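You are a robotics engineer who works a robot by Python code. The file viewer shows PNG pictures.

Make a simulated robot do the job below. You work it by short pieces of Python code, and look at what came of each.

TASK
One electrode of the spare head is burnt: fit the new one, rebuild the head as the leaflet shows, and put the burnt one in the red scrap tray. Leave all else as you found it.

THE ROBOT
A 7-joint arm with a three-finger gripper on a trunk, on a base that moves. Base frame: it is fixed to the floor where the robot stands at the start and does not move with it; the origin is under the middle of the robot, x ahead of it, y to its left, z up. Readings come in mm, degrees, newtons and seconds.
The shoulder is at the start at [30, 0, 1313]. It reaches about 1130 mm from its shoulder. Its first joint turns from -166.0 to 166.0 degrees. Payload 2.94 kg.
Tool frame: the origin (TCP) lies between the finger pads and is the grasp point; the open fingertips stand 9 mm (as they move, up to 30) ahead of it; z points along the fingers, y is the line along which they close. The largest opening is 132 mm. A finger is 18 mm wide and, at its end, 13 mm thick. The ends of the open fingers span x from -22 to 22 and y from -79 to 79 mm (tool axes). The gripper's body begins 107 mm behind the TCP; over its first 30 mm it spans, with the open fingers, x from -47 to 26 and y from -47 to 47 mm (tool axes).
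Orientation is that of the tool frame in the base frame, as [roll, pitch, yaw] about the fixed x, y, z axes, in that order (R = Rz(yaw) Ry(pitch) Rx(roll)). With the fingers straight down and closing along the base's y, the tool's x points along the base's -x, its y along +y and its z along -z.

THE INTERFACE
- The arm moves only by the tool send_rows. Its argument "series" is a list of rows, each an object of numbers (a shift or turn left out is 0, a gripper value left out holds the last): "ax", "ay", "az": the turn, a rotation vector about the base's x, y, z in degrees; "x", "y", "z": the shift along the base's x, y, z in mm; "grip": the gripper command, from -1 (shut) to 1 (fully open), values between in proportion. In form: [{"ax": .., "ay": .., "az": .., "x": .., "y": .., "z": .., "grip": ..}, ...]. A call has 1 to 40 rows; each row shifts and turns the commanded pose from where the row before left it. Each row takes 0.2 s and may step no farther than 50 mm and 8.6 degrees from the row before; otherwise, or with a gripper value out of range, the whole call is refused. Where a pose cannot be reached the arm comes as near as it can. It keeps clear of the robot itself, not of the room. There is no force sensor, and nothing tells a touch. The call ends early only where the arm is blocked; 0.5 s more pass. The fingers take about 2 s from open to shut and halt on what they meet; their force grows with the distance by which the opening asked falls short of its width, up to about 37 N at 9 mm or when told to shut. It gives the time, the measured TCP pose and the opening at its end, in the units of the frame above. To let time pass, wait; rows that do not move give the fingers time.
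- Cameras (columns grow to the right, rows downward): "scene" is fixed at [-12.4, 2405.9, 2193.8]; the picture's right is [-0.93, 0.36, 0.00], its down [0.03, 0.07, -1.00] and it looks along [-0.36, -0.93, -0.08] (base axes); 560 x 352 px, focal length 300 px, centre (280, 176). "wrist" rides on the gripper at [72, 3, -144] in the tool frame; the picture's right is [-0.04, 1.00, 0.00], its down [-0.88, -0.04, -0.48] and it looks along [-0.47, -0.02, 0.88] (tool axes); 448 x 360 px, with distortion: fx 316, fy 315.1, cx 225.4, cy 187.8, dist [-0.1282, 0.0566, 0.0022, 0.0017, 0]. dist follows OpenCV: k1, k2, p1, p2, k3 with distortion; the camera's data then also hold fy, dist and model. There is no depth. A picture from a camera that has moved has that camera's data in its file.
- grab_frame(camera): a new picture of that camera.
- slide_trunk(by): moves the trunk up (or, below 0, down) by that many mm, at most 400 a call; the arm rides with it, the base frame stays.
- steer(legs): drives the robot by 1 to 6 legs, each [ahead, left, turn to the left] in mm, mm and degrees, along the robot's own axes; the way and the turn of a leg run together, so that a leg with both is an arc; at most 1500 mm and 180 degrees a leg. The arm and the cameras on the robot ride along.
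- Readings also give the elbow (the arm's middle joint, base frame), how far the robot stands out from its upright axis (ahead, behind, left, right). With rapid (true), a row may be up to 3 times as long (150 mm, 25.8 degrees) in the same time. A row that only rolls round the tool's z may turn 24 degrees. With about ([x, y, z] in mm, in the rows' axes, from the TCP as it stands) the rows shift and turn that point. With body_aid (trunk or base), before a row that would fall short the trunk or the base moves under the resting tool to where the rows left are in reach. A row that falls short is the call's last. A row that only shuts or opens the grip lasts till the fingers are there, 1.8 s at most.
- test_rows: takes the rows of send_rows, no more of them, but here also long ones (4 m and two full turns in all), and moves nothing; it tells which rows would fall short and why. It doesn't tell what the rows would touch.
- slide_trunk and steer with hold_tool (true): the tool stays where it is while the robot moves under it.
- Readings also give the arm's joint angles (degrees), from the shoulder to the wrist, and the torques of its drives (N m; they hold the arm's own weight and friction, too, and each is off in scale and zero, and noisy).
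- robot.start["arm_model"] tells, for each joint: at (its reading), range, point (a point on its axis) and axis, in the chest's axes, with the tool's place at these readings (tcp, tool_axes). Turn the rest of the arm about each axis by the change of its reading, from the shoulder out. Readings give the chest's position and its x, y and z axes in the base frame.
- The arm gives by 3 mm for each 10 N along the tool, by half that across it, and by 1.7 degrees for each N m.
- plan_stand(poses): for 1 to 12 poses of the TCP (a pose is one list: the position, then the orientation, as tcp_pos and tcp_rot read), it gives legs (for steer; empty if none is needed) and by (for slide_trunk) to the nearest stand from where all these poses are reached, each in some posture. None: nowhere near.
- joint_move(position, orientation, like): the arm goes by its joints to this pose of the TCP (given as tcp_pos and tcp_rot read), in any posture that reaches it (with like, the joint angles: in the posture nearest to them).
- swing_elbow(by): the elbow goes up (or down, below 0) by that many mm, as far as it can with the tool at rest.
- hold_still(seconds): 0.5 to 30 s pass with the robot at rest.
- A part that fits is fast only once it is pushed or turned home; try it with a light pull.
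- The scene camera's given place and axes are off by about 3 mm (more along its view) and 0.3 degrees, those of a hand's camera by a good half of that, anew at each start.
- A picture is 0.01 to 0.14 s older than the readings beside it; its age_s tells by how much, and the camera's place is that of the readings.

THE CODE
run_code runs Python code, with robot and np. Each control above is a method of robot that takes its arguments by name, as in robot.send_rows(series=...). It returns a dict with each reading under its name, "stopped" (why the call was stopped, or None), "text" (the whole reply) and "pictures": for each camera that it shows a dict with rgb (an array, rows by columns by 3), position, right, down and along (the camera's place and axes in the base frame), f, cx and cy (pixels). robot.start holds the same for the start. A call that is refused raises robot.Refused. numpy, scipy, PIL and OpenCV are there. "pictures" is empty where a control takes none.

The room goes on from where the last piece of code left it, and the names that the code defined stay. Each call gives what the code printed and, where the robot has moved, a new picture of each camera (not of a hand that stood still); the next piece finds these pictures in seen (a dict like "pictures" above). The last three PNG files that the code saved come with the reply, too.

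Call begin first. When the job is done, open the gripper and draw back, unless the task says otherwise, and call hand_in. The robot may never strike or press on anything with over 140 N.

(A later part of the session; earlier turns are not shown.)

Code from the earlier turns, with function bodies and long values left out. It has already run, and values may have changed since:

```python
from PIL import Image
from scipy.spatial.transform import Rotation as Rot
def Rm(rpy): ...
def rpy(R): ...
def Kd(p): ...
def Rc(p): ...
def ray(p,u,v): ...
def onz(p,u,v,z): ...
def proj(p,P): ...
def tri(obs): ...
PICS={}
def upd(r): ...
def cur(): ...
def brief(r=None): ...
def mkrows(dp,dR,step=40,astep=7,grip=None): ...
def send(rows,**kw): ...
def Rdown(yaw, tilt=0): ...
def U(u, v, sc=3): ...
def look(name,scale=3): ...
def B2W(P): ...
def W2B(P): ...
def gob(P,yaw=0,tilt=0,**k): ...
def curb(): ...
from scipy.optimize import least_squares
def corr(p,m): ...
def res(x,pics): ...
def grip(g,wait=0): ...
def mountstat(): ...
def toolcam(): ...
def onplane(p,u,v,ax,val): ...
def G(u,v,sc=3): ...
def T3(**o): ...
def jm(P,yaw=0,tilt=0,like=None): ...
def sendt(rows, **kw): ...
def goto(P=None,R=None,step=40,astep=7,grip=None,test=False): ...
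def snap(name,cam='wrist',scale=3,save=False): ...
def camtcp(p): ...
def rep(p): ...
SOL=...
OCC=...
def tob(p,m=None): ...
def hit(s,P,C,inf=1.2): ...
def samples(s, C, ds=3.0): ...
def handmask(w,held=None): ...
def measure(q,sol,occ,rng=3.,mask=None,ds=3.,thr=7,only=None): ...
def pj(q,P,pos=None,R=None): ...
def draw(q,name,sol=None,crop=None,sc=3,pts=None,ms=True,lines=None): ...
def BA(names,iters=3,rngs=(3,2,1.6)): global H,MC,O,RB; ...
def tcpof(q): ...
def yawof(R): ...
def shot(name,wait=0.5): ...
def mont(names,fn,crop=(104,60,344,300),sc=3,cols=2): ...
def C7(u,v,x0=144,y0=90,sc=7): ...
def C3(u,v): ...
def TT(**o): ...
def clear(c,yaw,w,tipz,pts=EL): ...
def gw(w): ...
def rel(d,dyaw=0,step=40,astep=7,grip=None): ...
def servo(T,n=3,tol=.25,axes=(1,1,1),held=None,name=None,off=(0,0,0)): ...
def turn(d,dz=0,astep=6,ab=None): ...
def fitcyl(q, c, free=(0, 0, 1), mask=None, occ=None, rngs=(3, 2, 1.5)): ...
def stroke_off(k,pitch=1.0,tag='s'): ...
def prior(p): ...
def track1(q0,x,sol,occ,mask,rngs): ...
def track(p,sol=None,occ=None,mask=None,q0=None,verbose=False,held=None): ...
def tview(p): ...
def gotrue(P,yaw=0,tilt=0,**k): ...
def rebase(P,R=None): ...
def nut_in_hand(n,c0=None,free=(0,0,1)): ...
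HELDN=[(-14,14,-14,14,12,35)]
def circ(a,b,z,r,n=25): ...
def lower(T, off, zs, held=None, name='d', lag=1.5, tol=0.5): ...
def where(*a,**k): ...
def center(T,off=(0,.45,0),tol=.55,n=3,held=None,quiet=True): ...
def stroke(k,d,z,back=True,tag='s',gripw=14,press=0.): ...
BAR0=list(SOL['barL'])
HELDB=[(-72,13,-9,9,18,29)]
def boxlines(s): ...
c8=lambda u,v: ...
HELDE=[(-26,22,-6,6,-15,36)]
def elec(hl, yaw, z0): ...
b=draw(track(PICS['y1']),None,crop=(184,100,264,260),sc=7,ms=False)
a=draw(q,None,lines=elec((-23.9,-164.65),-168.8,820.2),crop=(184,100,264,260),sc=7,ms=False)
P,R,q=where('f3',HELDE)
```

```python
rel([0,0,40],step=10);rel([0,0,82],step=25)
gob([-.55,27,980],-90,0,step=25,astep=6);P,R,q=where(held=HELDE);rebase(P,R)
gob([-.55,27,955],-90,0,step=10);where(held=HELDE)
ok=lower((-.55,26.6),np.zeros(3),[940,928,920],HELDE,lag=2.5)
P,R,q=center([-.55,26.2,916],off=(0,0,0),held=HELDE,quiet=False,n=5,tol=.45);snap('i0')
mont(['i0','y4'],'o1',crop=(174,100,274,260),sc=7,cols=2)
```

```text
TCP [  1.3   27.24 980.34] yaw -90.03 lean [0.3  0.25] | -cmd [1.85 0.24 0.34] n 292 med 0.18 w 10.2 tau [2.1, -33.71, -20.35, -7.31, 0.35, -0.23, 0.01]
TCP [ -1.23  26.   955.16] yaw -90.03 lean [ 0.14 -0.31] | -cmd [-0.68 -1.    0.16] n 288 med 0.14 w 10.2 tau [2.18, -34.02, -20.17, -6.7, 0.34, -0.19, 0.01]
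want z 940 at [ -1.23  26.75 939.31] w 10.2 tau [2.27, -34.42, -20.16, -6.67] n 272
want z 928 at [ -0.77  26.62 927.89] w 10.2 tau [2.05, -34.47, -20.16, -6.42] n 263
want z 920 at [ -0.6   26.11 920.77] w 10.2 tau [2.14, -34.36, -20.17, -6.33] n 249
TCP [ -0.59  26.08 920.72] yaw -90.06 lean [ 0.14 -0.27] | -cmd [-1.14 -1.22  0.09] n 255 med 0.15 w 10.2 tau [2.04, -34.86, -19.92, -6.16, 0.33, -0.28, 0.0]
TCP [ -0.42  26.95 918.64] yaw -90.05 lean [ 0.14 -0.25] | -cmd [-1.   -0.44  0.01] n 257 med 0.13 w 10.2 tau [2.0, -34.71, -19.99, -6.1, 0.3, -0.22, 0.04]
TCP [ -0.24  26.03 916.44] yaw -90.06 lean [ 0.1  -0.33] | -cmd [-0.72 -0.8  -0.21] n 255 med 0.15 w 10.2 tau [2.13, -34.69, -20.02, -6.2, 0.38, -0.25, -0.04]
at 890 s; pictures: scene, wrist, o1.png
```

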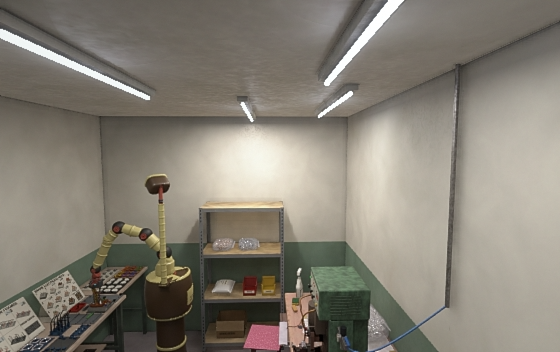

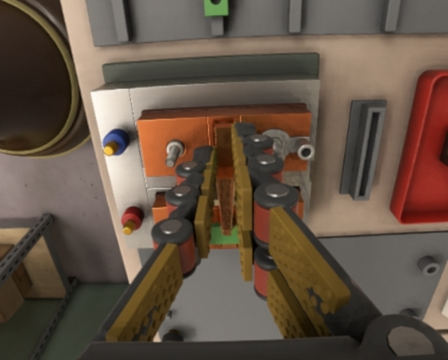

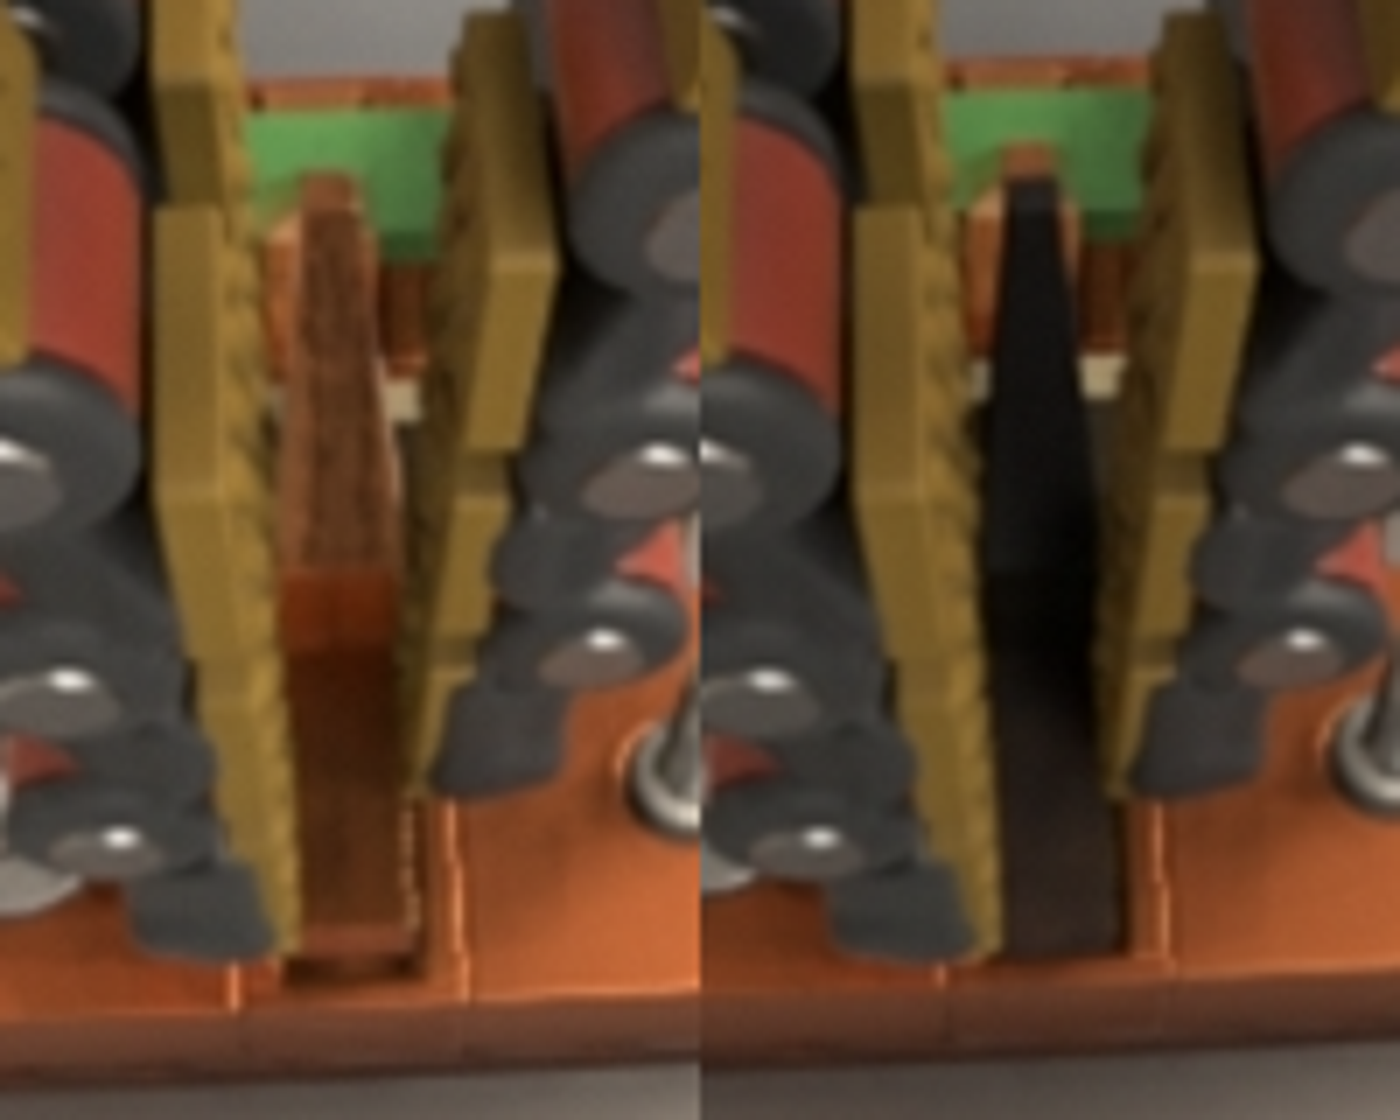

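```python
ok=lower((-.55,26.2),np.zeros(3),[914.5,912.7,911,909.5,908.3],HELDE,lag=1.5)
snap('i1');mont(['i1','y2'],'o1',crop=(174,100,274,260),sc=7,cols=2)
```

```text
want z 914.5 at [ -0.24  25.76 913.99] w 10.2 tau [2.16, -34.88, -19.94, -6.34] n 252
want z 912.7 at [ -1.06  26.76 913.14] w 10.2 tau [1.93, -35.06, -20.05, -6.13] n 257
want z 911 at [ -0.95  26.29 910.82] w 10.2 tau [1.02, -35.36, -19.54, -5.53] n 250
want z 909.5 at [ -0.86  26.39 910.02] w 10.2 tau [1.98, -35.19, -19.77, -5.83] n 251
want z 908.3 at [ -0.75  26.22 908.54] w 10.2 tau [2.04, -34.67, -19.54, -5.85] n 247
at 895 s; pictures: scene, wrist, o1.png
```

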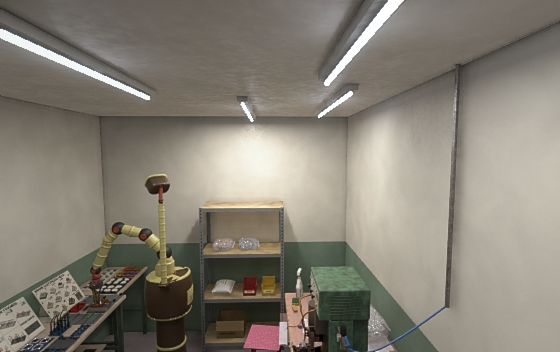

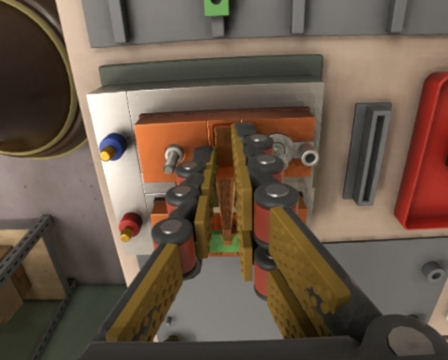

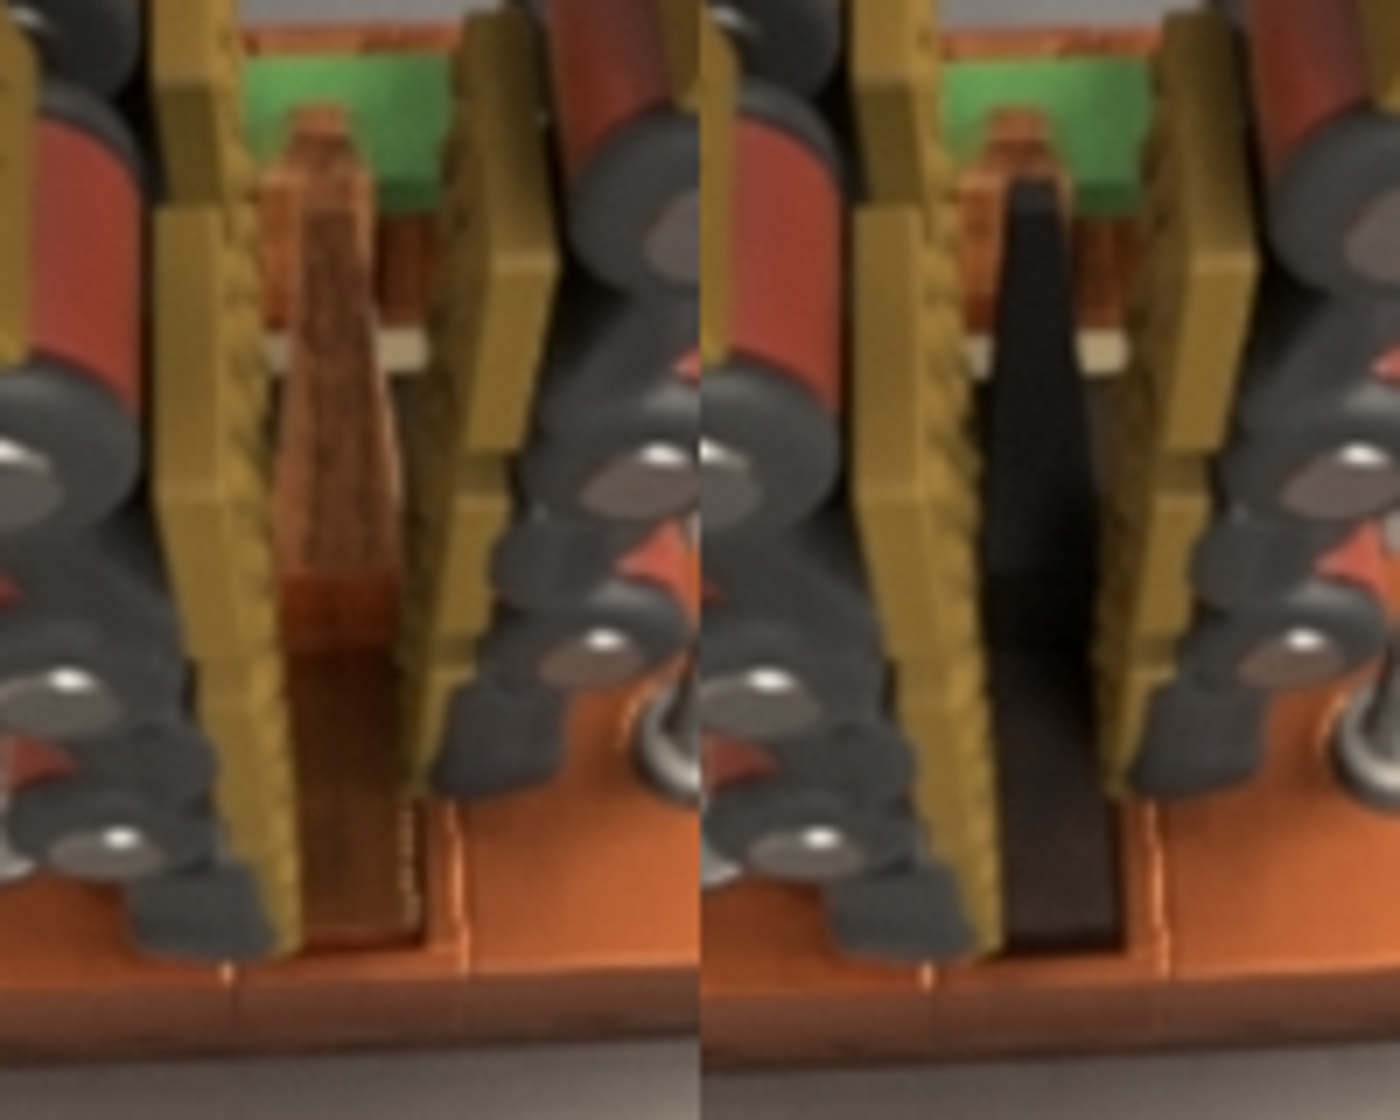

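```python
rel([0,0,-2],step=1);where(held=HELDE);rel([0,0,2.2],step=1);where(held=HELDE)
grip(gw(15.5));where('i2')
ok=lower((-.55,26.5),np.zeros(3),[913,922,935],lag=3)
rel([0,0,44],step=8);grip(1)
OCC['eL']=['box',-5.8,5.5,2,23,879,923]
gob([0,31,943],-90,-20);where('x3')
gob([0,40,975],-90,0);gob([-10,25,975],0,0);gob([-55,25,930],0,30);where('x4');gob([-10,25,975],0,0)
mont(['x3'],'o2',crop=(144,100,304,260),sc=8,cols=1);mont(['x4'],'o3',crop=(144,100,304,260),sc=8,cols=1)
```

```text
TCP [  0.29  26.2  908.3 ] yaw -89.99 lean [-0.17 -0.09] | -cmd [-0.62 -0.46  2.06] n 252 med 0.15 w 10.2 tau [2.1, -31.62, -18.44, -6.32, 0.37, -1.0, 0.08]
TCP [  0.29  26.18 908.37] yaw -90.00 lean [-0.11 -0.18] | -cmd [-0.62 -0.48 -0.07] n 249 med 0.17 w 10.2 tau [2.26, -34.19, -19.16, -5.83, 0.19, -0.64, 0.06]
TCP [  0.48  26.23 908.58] yaw -89.98 lean [-0.07 -0.19] | -cmd [-0.43 -0.43  0.14] n 257 med 0.16 w 15.3 tau [2.49, -33.41, -18.75, -5.43, 0.27, -0.36, 0.02]
want z 913 at [ -0.42  25.96 912.85] w 15.3 tau [1.99, -35.21, -19.65, -5.72] n 255
want z 922 at [ -1.08  27.53 922.19] w 15.3 tau [2.1, -34.24, -20.07, -6.43] n 262
want z 935 at [ -0.26  25.9  935.01] w 15.3 tau [1.9, -34.54, -19.85, -6.3] n 272
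TCP [ -1.95  30.22 943.18] yaw -89.74 lean [-0.31 19.24] | -cmd [-1.95 -0.78  0.18] n 688 med 0.19 w 132.1 tau [2.15, -34.36, -20.23, -6.41, 0.78, 0.2, -0.07]
TCP [-57.82  24.04 930.08] yaw 0.09 lean [28.53 -0.2 ] | -cmd [-2.82 -0.96  0.08] n 648 med 0.22 w 132.1 tau [2.12, -27.84, -16.34, -2.24, 0.33, -1.32, 0.08]
at 917 s; pictures: scene, wrist, o2.png, o3.png
```

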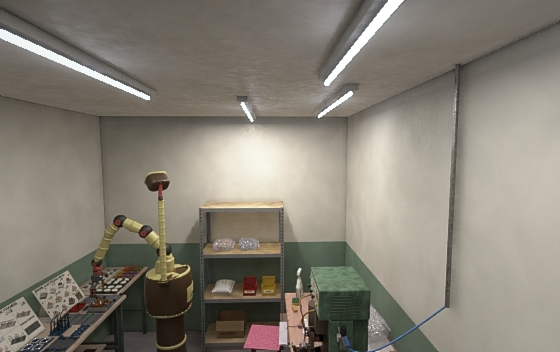

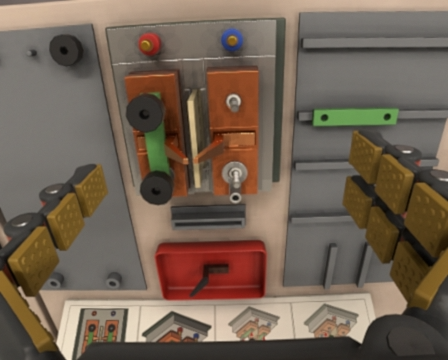

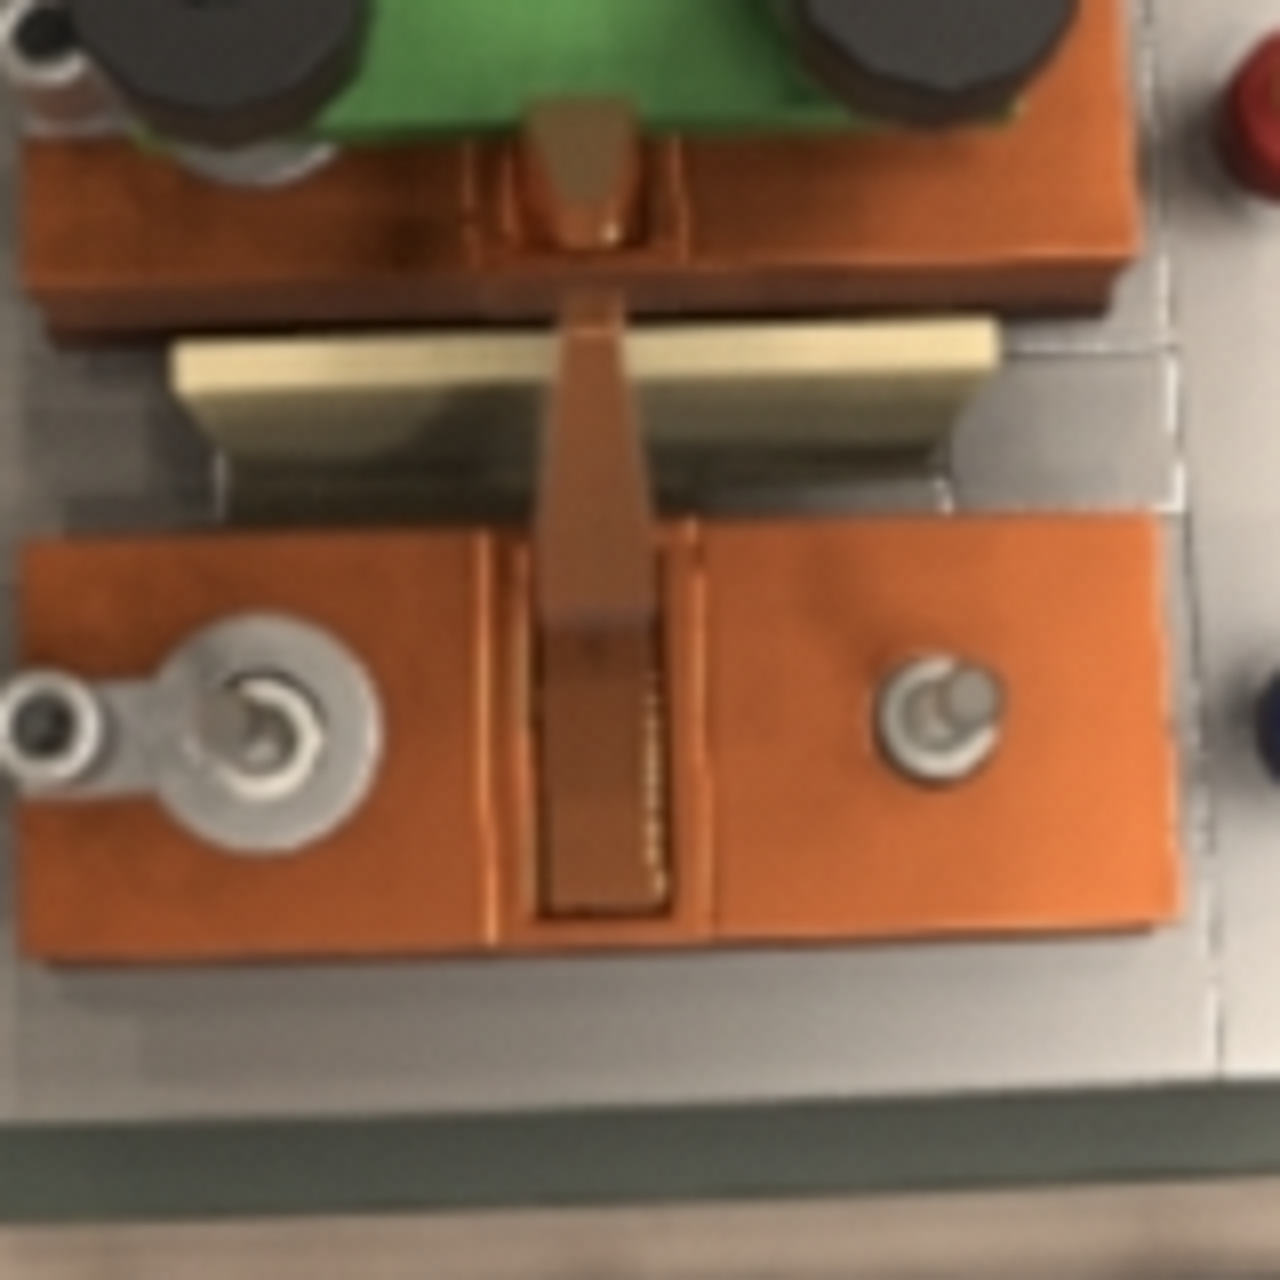

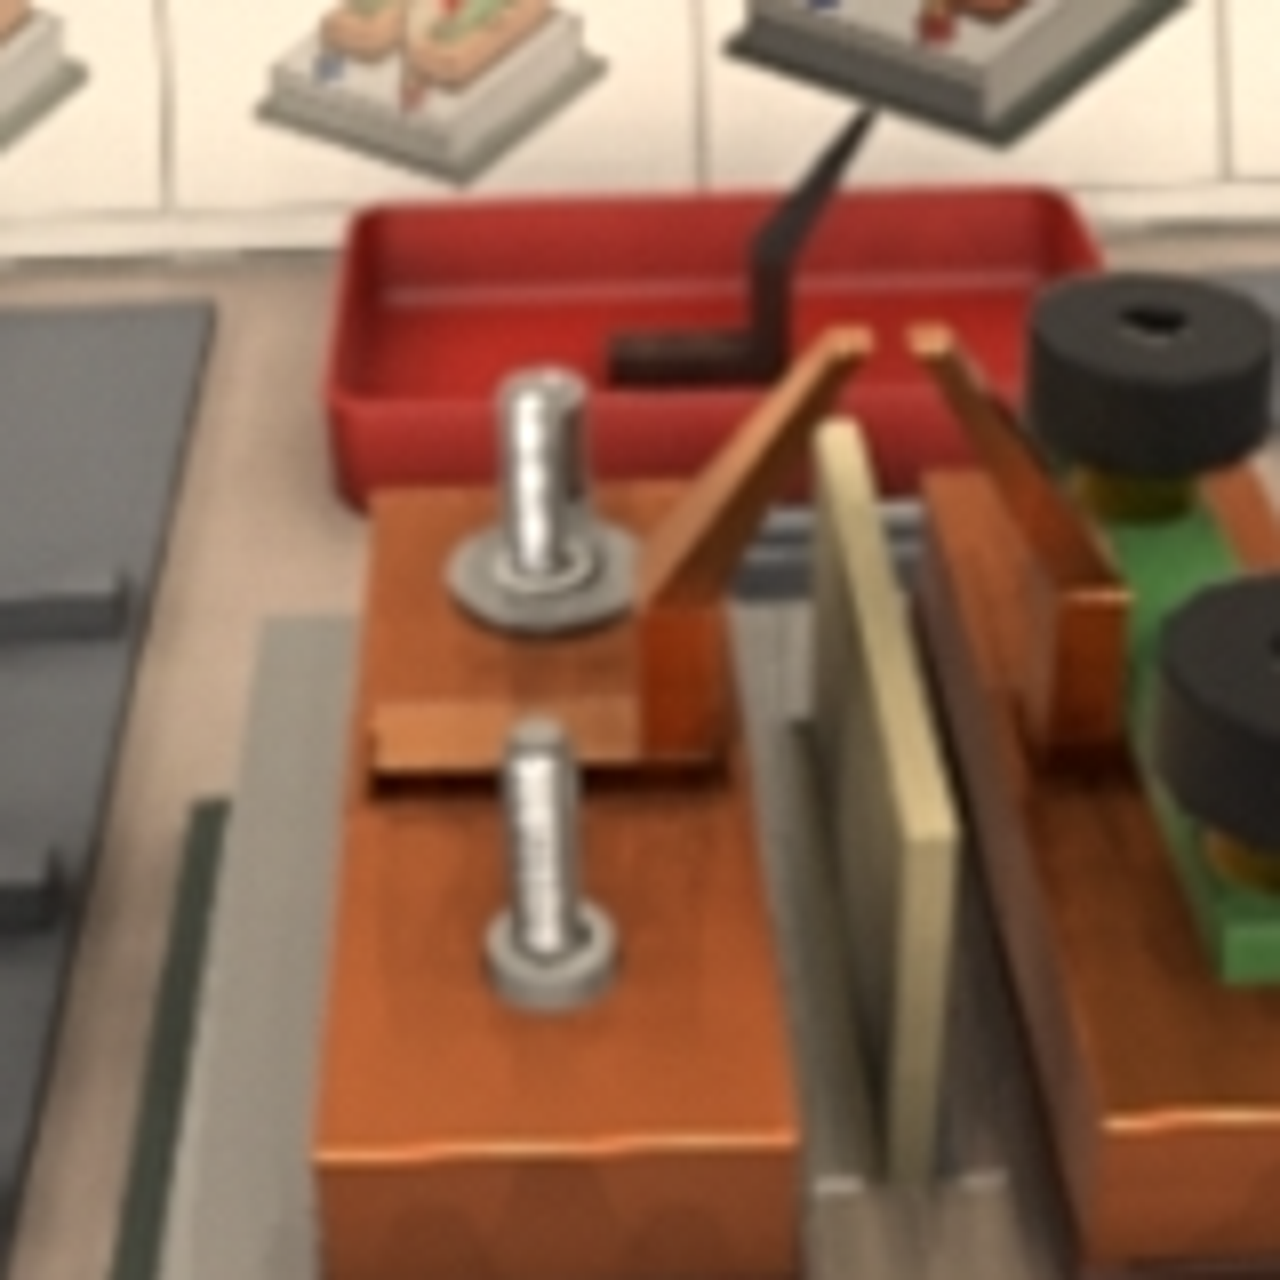

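```python
gob([-1.9,174.4,975],-90,0,step=30);grip(gw(22));P,R,q=where();rebase(P,R)
gob([-1.9,174.4,895],-90,0,step=15);where()
ok=lower((-1.9,174.4),np.zeros(3),[875,866,860,856.3],lag=2.5)
P,R,q=center([-1.9,174.4,856.3],off=(0,0,0),quiet=False,tol=.5);snap('j0')
mont(['j0','u1'],'o1',crop=(174,90,274,250),sc=7,cols=2)
```

```text
TCP [ -4.68 174.8  973.93] yaw -90.03 lean [ 0.05 -0.34] | -cmd [-2.78  0.4  -1.07] n 286 med 0.17 w 22.8 tau [2.18, -35.32, -20.04, -6.77, 0.32, -0.27, 0.0]
TCP [ -2.01 174.81 895.48] yaw -90.04 lean [0.03 0.05] | -cmd [-0.11  0.41  0.48] n 176 med 0.18 w 22.8 tau [2.18, -36.4, -19.96, -6.15, 0.32, -0.27, -0.01]
want z 875 at [ -0.85 173.97 875.21] w 22.8 tau [1.85, -36.9, -20.08, -5.98] n 166
want z 866 at [ -1.54 174.76 866.23] w 22.8 tau [2.08, -36.88, -19.83, -5.76] n 138
want z 860 at [ -2.12 174.43 859.47] w 22.8 tau [2.08, -37.08, -19.76, -5.56] n 134
want z 856.3 at [ -2.25 174.16 856.17] w 22.8 tau [1.95, -37.16, -19.81, -5.68] n 131
TCP [ -2.2  174.18 856.2 ] yaw -90.05 lean [-0.1   0.02] | -cmd [0.45 0.05 0.28] n 130 med 0.18 w 22.8 tau [2.06, -37.15, -19.67, -5.65, 0.33, -0.28, 0.01]
at 930 s; pictures: scene, wrist, o1.png
```

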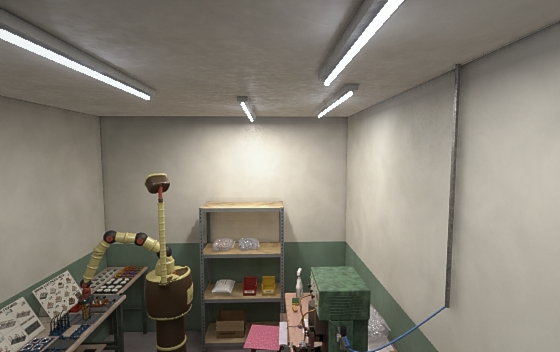

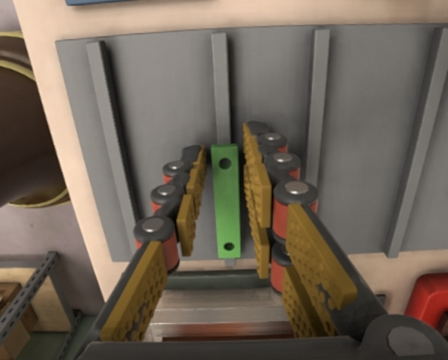

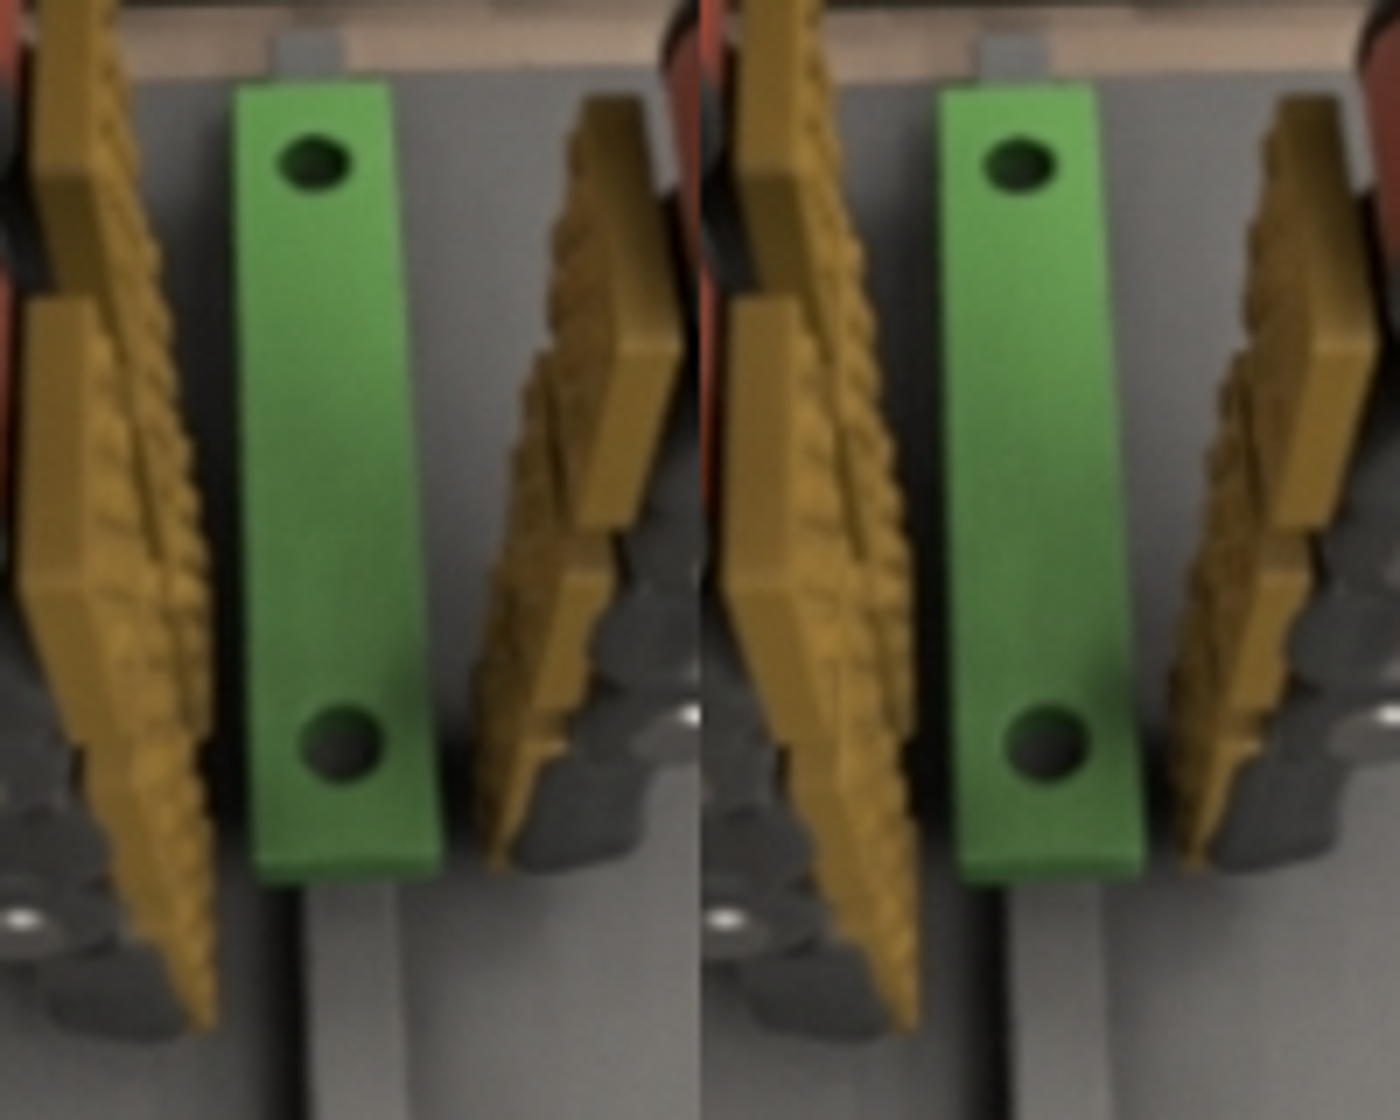

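```python
grip(gw(4));where('j1',HELDB);rel([0,0,5],step=1.5);where('j2',HELDB)
rel([0,0,35],step=10);rel([0,0,80],step=25);OCC.pop('barpark')
gob([-29.3,36,976],0,0,step=25,astep=6);P,R,q=where(held=HELDB);rebase(P,R)
gob([-29.3,31.5,950],0,0,step=8);where(held=HELDB)
ok=lower((-29.3,30.8),np.zeros(3),[940,935],HELDB,lag=2.5);snap('j3')
mont(['j3','t6'],'o1',crop=(184,80,264,250),sc=7,cols=2)
for n in('t6','j3'):
    tv=tview(PICS[n]);im=PICS[n]['rgb'].astype(float)
    ms=measure(tv,{'bar':['box',-69,11,-7.65,7.15,-26.6,-21.1]},{},2.5,np.zeros((360,448),np.uint8),ds=2)
    P_=np.array([m[1]@np.array([-69,11,-7.65,7.15,-26.6,-21.1]) for m in ms]);uv=np.array([m[2] for m in ms]);nn=np.array([m[3] for m in ms]);w=np.array([m[4] for m in ms])
    f=lambda x:((pj(tv,P_@Rot.from_euler('z',x[2],degrees=True).as_matrix().T+[x[0],x[1],0])-uv)*nn).sum(1)*w/.3
    print(n,least_squares(f,np.zeros(3),loss='cauchy').x,len(ms))
```

```text
TCP [ -2.27 175.08 856.23] yaw -90.04 lean [-0.03 -0.06] | -cmd [0.38 0.95 0.31] n 120 med 0.17 w 14.9 tau [2.06, -37.03, -19.63, -5.66, 0.31, -0.27, 0.01]
TCP [ -1.94 174.35 861.09] yaw -90.02 lean [-0.05 -0.02] | -cmd [0.72 0.21 0.18] n 120 med 0.13 w 14.9 tau [2.12, -37.1, -19.85, -5.88, 0.35, -0.21, -0.01]
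TCP [-28.87  36.2  976.2 ] yaw 0.03 lean [-0.35 -0.05] | -cmd [0.43 0.2  0.2 ] n 579 med 0.16 w 14.9 tau [2.28, -32.51, -19.28, -6.38, 0.41, -0.22, 0.0]
TCP [-28.42  30.46 951.38] yaw 0.03 lean [-0.   -0.16] | -cmd [ 0.88 -1.04  1.38] n 526 med 0.15 w 14.9 tau [2.02, -32.97, -19.39, -6.0, 0.36, -0.22, -0.03]
want z 940 at [-29.91  31.52 940.03] w 14.9 tau [2.06, -33.23, -19.16, -5.67] n 495
want z 935 at [-29.27  31.43 933.77] w 14.9 tau [2.0, -32.77, -19.2, -5.89] n 485
t6 [-0.79  0.29  0.01] 81
j3 [-1.86  0.18 -0.28] 79
at 945 s; pictures: scene, wrist, o1.png
```

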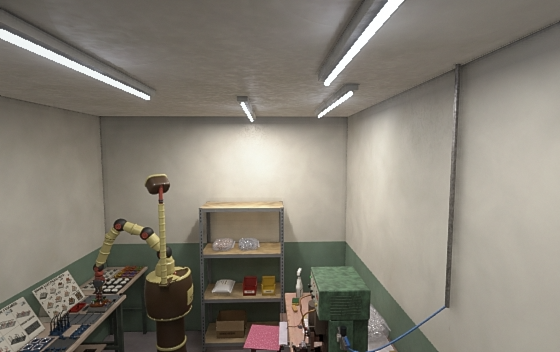

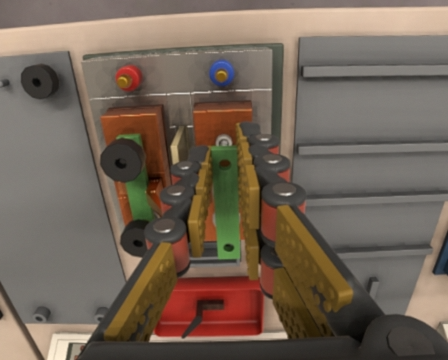

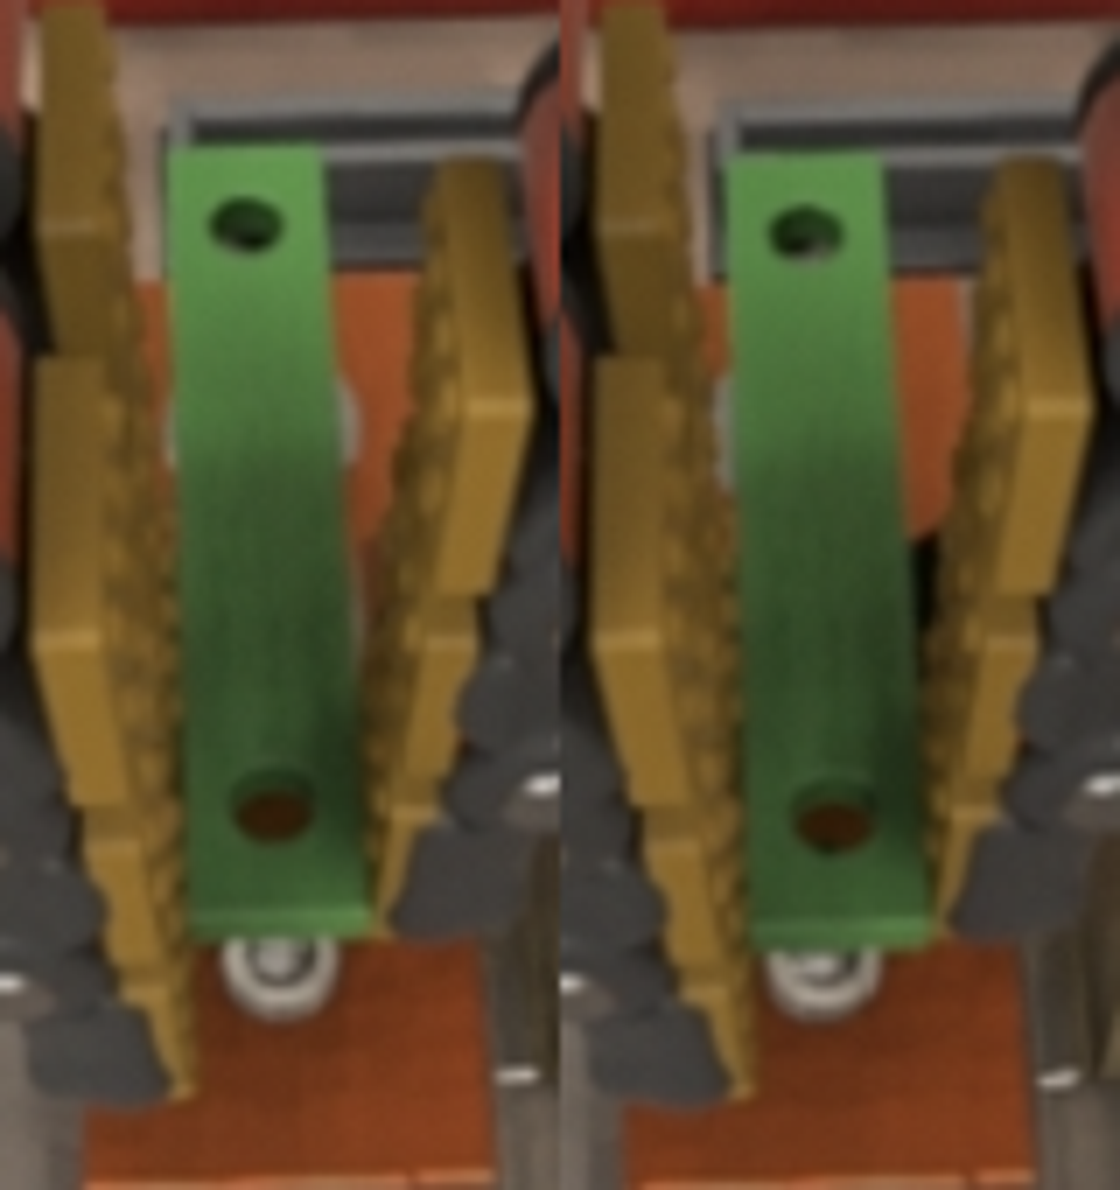

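```python
P,R,q=center([-30.2,30.8,931.5],off=(0,0,0),held=HELDB,quiet=False,n=6,tol=.45)
ok=lower((-30.2,30.8),np.zeros(3),[929,926.5,924],HELDB,lag=1.4)
snap('j4');mont(['j4','t3'],'o1',crop=(184,80,264,250),sc=7,cols=2)
```

```text
TCP [-29.28  31.44 933.81] yaw 0.05 lean [ 0.   -0.16] | -cmd [0.21 0.21 0.22] n 481 med 0.15 w 14.9 tau [2.09, -33.17, -19.14, -5.6, 0.34, -0.24, -0.01]
TCP [-30.2   30.47 932.11] yaw 0.03 lean [-0.04 -0.16] | -cmd [-0.02 -0.28  0.25] n 485 med 0.15 w 14.9 tau [2.09, -32.95, -19.17, -5.75, 0.36, -0.2, -0.01]
TCP [-30.18  30.43 932.13] yaw 0.03 lean [-0.04 -0.15] | -cmd [ 0.   -0.56  0.72] n 487 med 0.15 w 14.9 tau [1.99, -33.15, -19.13, -5.61, 0.34, -0.24, 0.0]
TCP [-30.12  31.33 931.47] yaw 0.03 lean [-0.07 -0.14] | -cmd [0.08 0.06 0.54] n 479 med 0.15 w 14.9 tau [2.02, -33.3, -19.14, -5.67, 0.35, -0.22, 0.04]
TCP [-30.07  31.01 931.47] yaw 0.03 lean [-0.05 -0.18] | -cmd [0.18 0.14 0.52] n 483 med 0.15 w 14.9 tau [2.4, -33.67, -19.02, -5.36, 0.4, -0.17, -0.01]
want z 929 at [-30.18  30.14 929.65] w 14.9 tau [2.02, -33.1, -19.24, -5.79] n 478
want z 926.5 at [-30.35  30.98 926.3 ] w 14.9 tau [2.21, -33.03, -19.19, -5.69] n 470
want z 924 at [-30.37  30.9  923.36] w 14.9 tau [2.11, -33.16, -19.13, -5.62] n 461
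at 952 s; pictures: scene, wrist, o1.png
```

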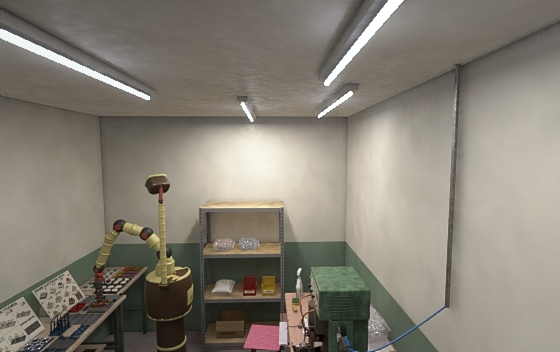

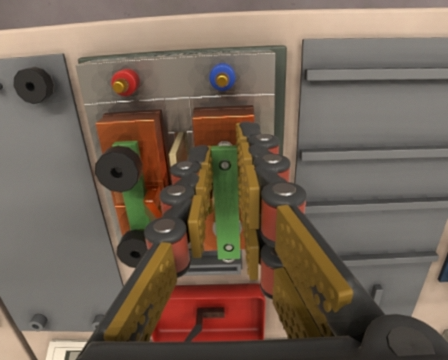

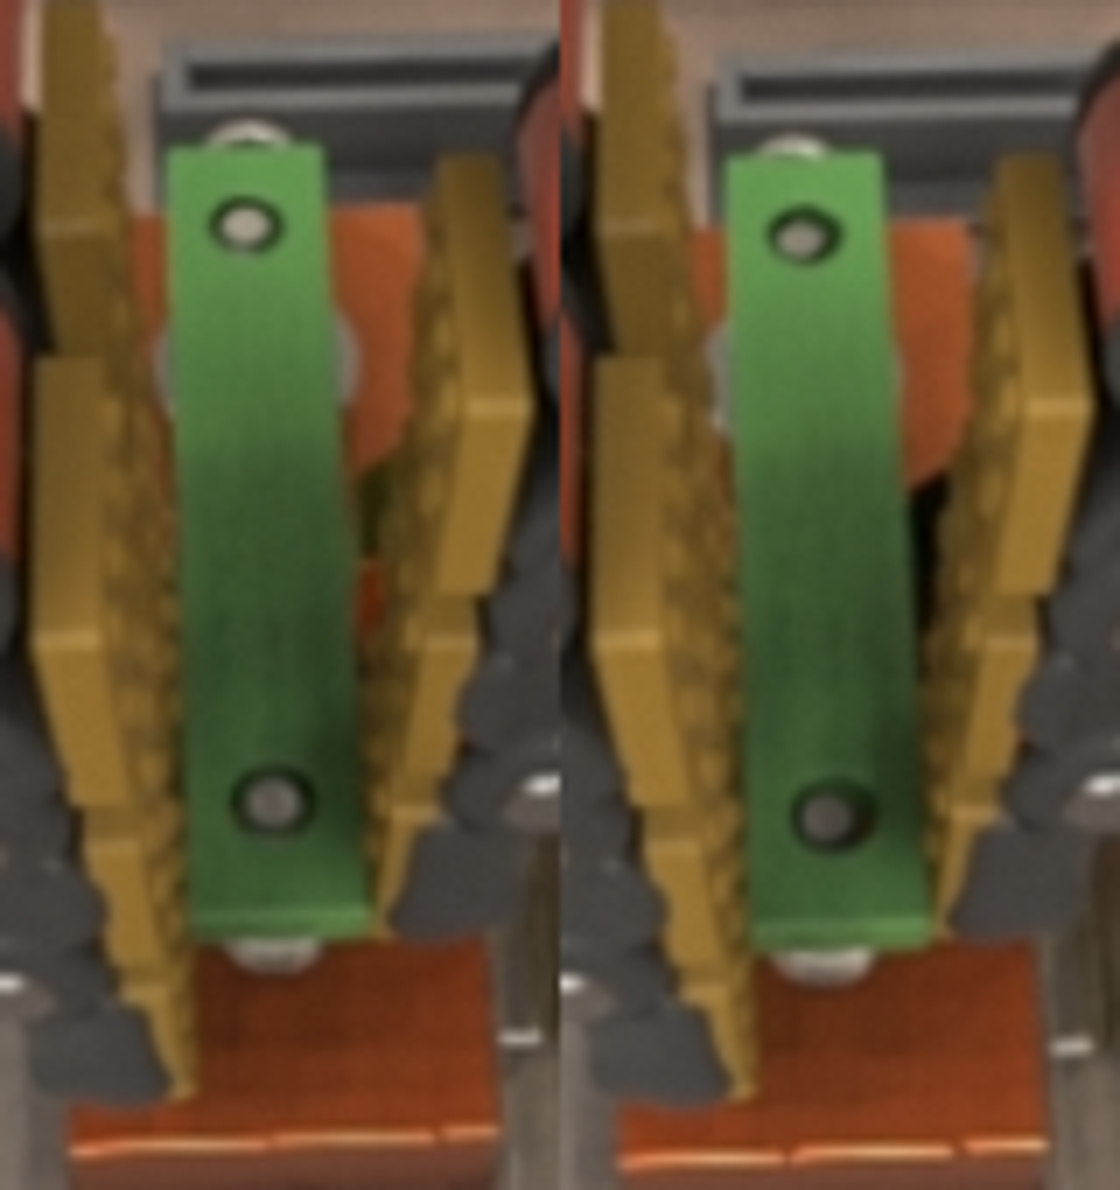

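```python
ok=lower((-30.2,30.85),np.zeros(3),[920,916.5,913,910.5,908.9],HELDB,lag=1.5)
if ok:
    grip(gw(21));where('j5',HELDB)
    rel([0,0,8],step=2);rel([0,0,58],step=10);grip(1)
    OCC['barL']=list(BAR0)
    gob([0,55,975],-90,0);P,R,q=where();rebase(P,R)
    gob([0,85,925],-90,35);P,R,q=where('w2')
    gob([0,55,975],-90,0)
    mont(['w1','w2'],'o2',crop=(144,130,324,230),sc=7,cols=1)
    print('bar',[onplane(q,*C7(u,v,144,110,8),1,38.4) for u,v in((178,660),(1077,625))])
```

```text
want z 920 at [-30.12  30.77 919.76] w 14.9 tau [2.19, -33.22, -18.91, -5.68] n 441
want z 916.5 at [-29.91  30.68 917.22] w 14.9 tau [1.98, -33.24, -19.09, -5.46] n 445
want z 913 at [-30.68  31.61 912.84] w 14.9 tau [2.11, -33.75, -19.01, -5.3] n 424
want z 910.5 at [-30.07  30.49 909.82] w 14.9 tau [2.01, -33.75, -19.02, -5.32] n 418
want z 908.9 at [-29.93  31.27 909.18] w 14.9 tau [2.08, -33.62, -18.9, -5.19] n 405
TCP [-29.86  31.27 909.77] yaw 0.03 lean [-0.15 -0.2 ] | -cmd [0.29 0.35 0.85] n 389 med 0.18 w 20.7 tau [1.92, -33.53, -18.92, -5.24, 0.34, -0.23, 0.0]
TCP [  0.06  54.8  976.02] yaw -89.61 lean [ 0.07 -0.23] | -cmd [ 0.06 -0.2   1.02] n 672 med 0.16 w 131.5 tau [2.1, -34.25, -20.3, -6.78, 0.36, -0.43, -0.02]
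TCP [  0.17  86.34 923.69] yaw -90.12 lean [ -0.03 -32.78] | -cmd [ 0.17  1.34 -1.31] n 431 med 0.20 w 131.5 tau [2.03, -36.96, -20.47, -6.13, -0.26, 0.8, 0.08]
bar [array([ 38.83,  38.4 , 889.16]), array([-39.98,  38.4 , 889.04])]
at 973 s; pictures: scene, wrist, o2.png
```

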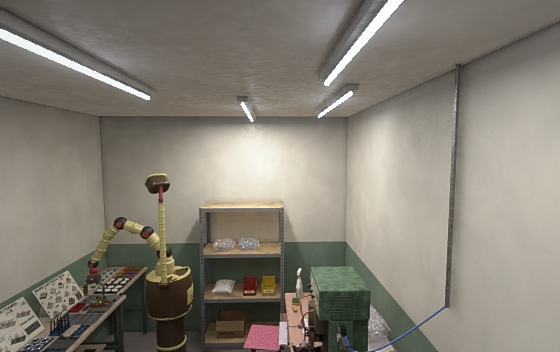

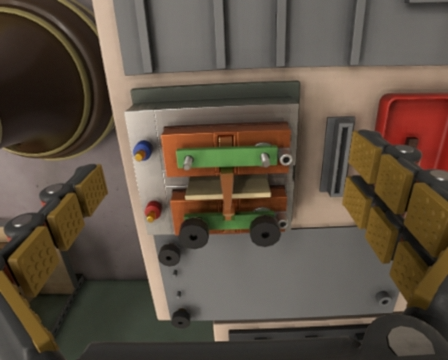

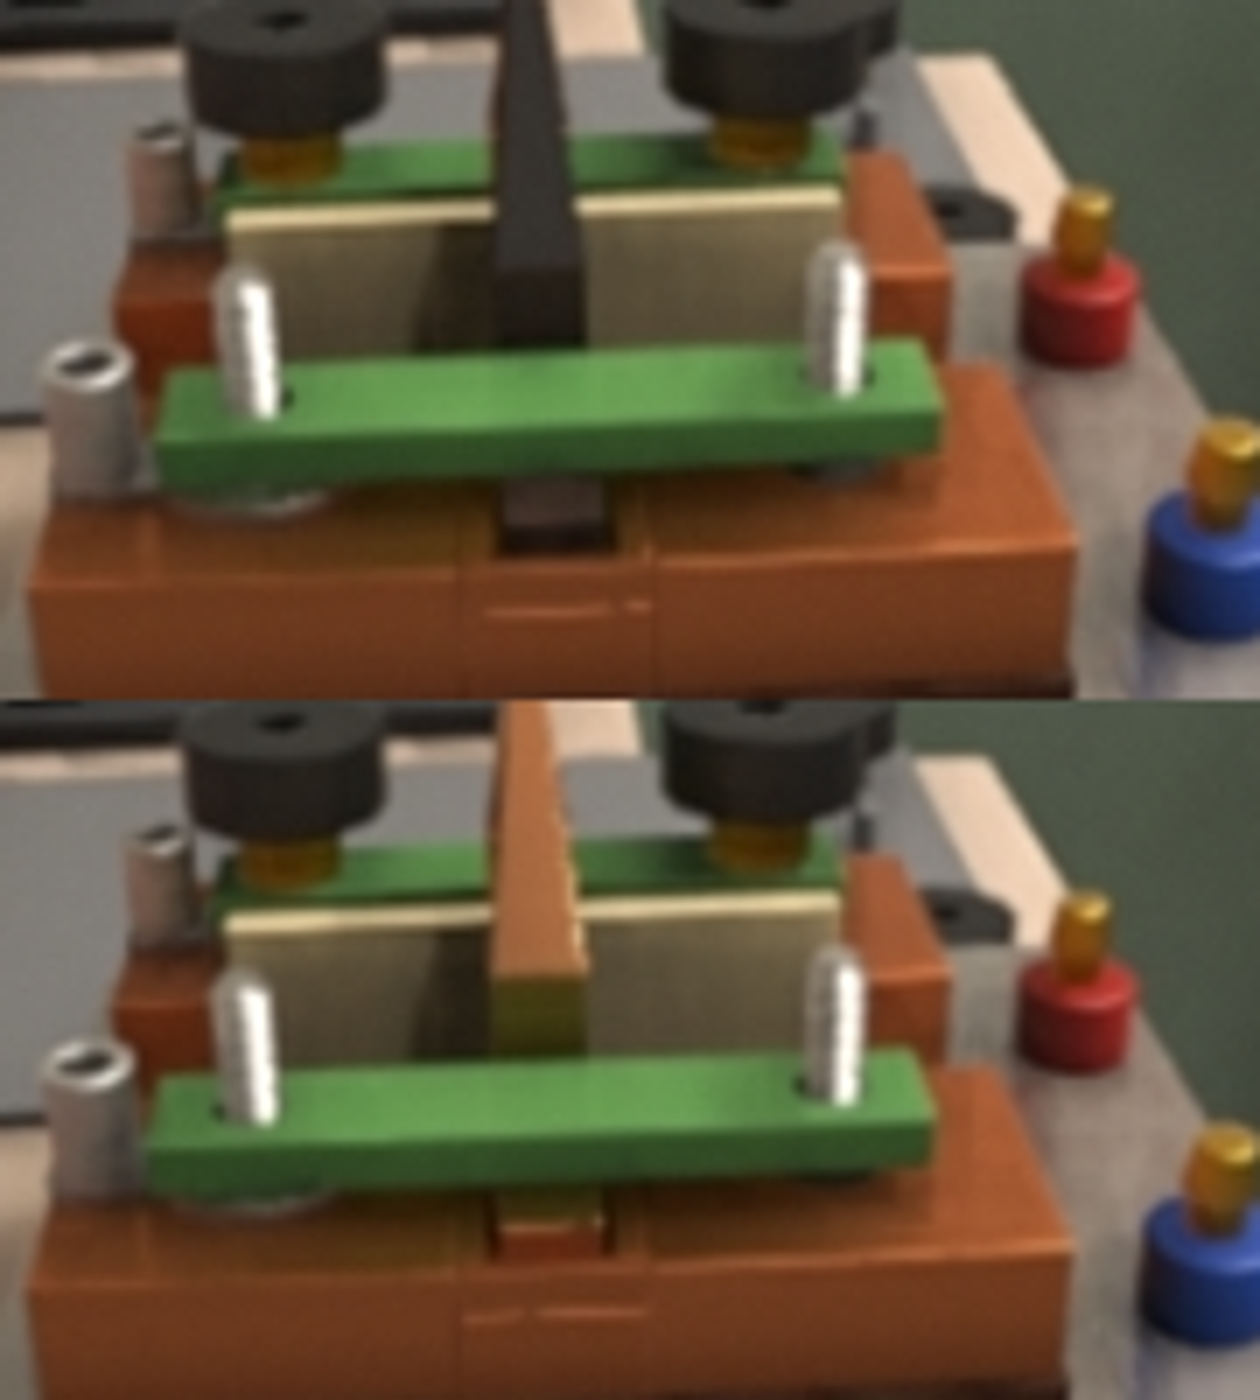

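```python
OCC['park1']=SOL.pop('pk1')
gob([-71.8,-110.9,975],0,0,step=30);grip(gw(31.5));P,R,q=where();rebase(P,R)
gob([-71.8,-110.9,890],0,0,step=15);P,R,q=where()
c=fitcyl(q,OCC['park1'],(1,1,0),mask=handmask(31.5));print(c)
off=np.array([0,.6,0])
ok=lower(c[0][1:3],off,[872,862,854.6],lag=2.5)
P,R,q=center([c[0][1],c[0][2],854.6],off=off,quiet=False,tol=.55)
grip(gw(14));P,R,q=where('k0',HELDN);Pk=P.copy()
c0=['cyl',0,-.6,12.62,829.6-Pk[2],839.9-Pk[2]];print(nut_in_hand('k0',c0,(1,1,0)))
for i in range(4):
    rel([0,0,3.2],step=1.2);P,R,q=where('k%d'%(i+1),HELDN,quiet=True);print(P,q['w'],nut_in_hand('k%d'%(i+1),c0,(1,1,0)))
    if q['w']<23:break
mont(['k0','k2','k%d'%(i+1)],'o1',crop=(164,130,284,290),sc=4,cols=3)
```

```text
TCP [ -72.1  -112.85  974.85] yaw -0.22 lean [-0.13  0.03] | -cmd [-0.3  -1.95 -0.15] n 349 med 0.24 w 31.6 tau [2.0, -30.63, -18.8, -5.48, 0.37, -0.23, 0.01]
TCP [ -70.48 -110.06  889.21] yaw -0.18 lean [-0.17 -0.05] | -cmd [ 1.32  0.84 -0.79] n 201 med 0.20 w 31.6 tau [2.02, -32.49, -18.44, -4.24, 0.34, -0.22, -0.04]
(['cyl', -71.69, -110.29, 12.62, 829.6, 839.9], 84, 0.25)
want z 872 at [ -71.5  -109.7   871.66] w 31.6 tau [2.04, -32.66, -18.25, -4.21] n 182
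want z 862 at [ -71.68 -109.81  862.28] w 31.6 tau [2.1, -32.95, -18.15, -3.93] n 169
want z 854.6 at [ -71.5  -109.9   855.01] w 31.6 tau [1.9, -32.37, -18.05, -4.13] n 153
TCP [ -71.53 -110.52  855.  ] yaw -0.16 lean [-0.15 -0.01] | -cmd [ 1.26  1.71 -0.44] n 153 med 0.28 w 31.6 tau [2.1, -32.96, -17.95, -3.88, 0.35, -0.22, 0.02]
TCP [ -71.57 -110.98  854.82] yaw 0.33 lean [-0.13 -0.02] | -cmd [ 1.23  1.25 -0.63] n 153 med 0.26 w 23.8 tau [1.92, -32.89, -18.08, -3.78, 0.32, -0.18, 0.02]
(['cyl', -0.36, -0.54, 12.62, -25.22, -14.92], 81, 0.28)
[ -72.25 -111.44  858.73] 23.8 (['cyl', -0.43, -0.51, 12.62, -25.22, -14.92], 83, 0.3)
[ -72.02 -111.1   861.28] 23.8 (['cyl', -0.44, -0.52, 12.62, -25.22, -14.92], 83, 0.3)
[ -71.66 -110.68  865.8 ] 23.8 (['cyl', -0.53, -0.62, 12.62, -25.22, -14.92], 83, 0.34)
[ -71.94 -110.76  868.92] 23.8 (['cyl', -0.51, -0.69, 12.62, -25.22, -14.92], 84, 0.27)
at 993 s; pictures: scene, wrist, o1.png
```

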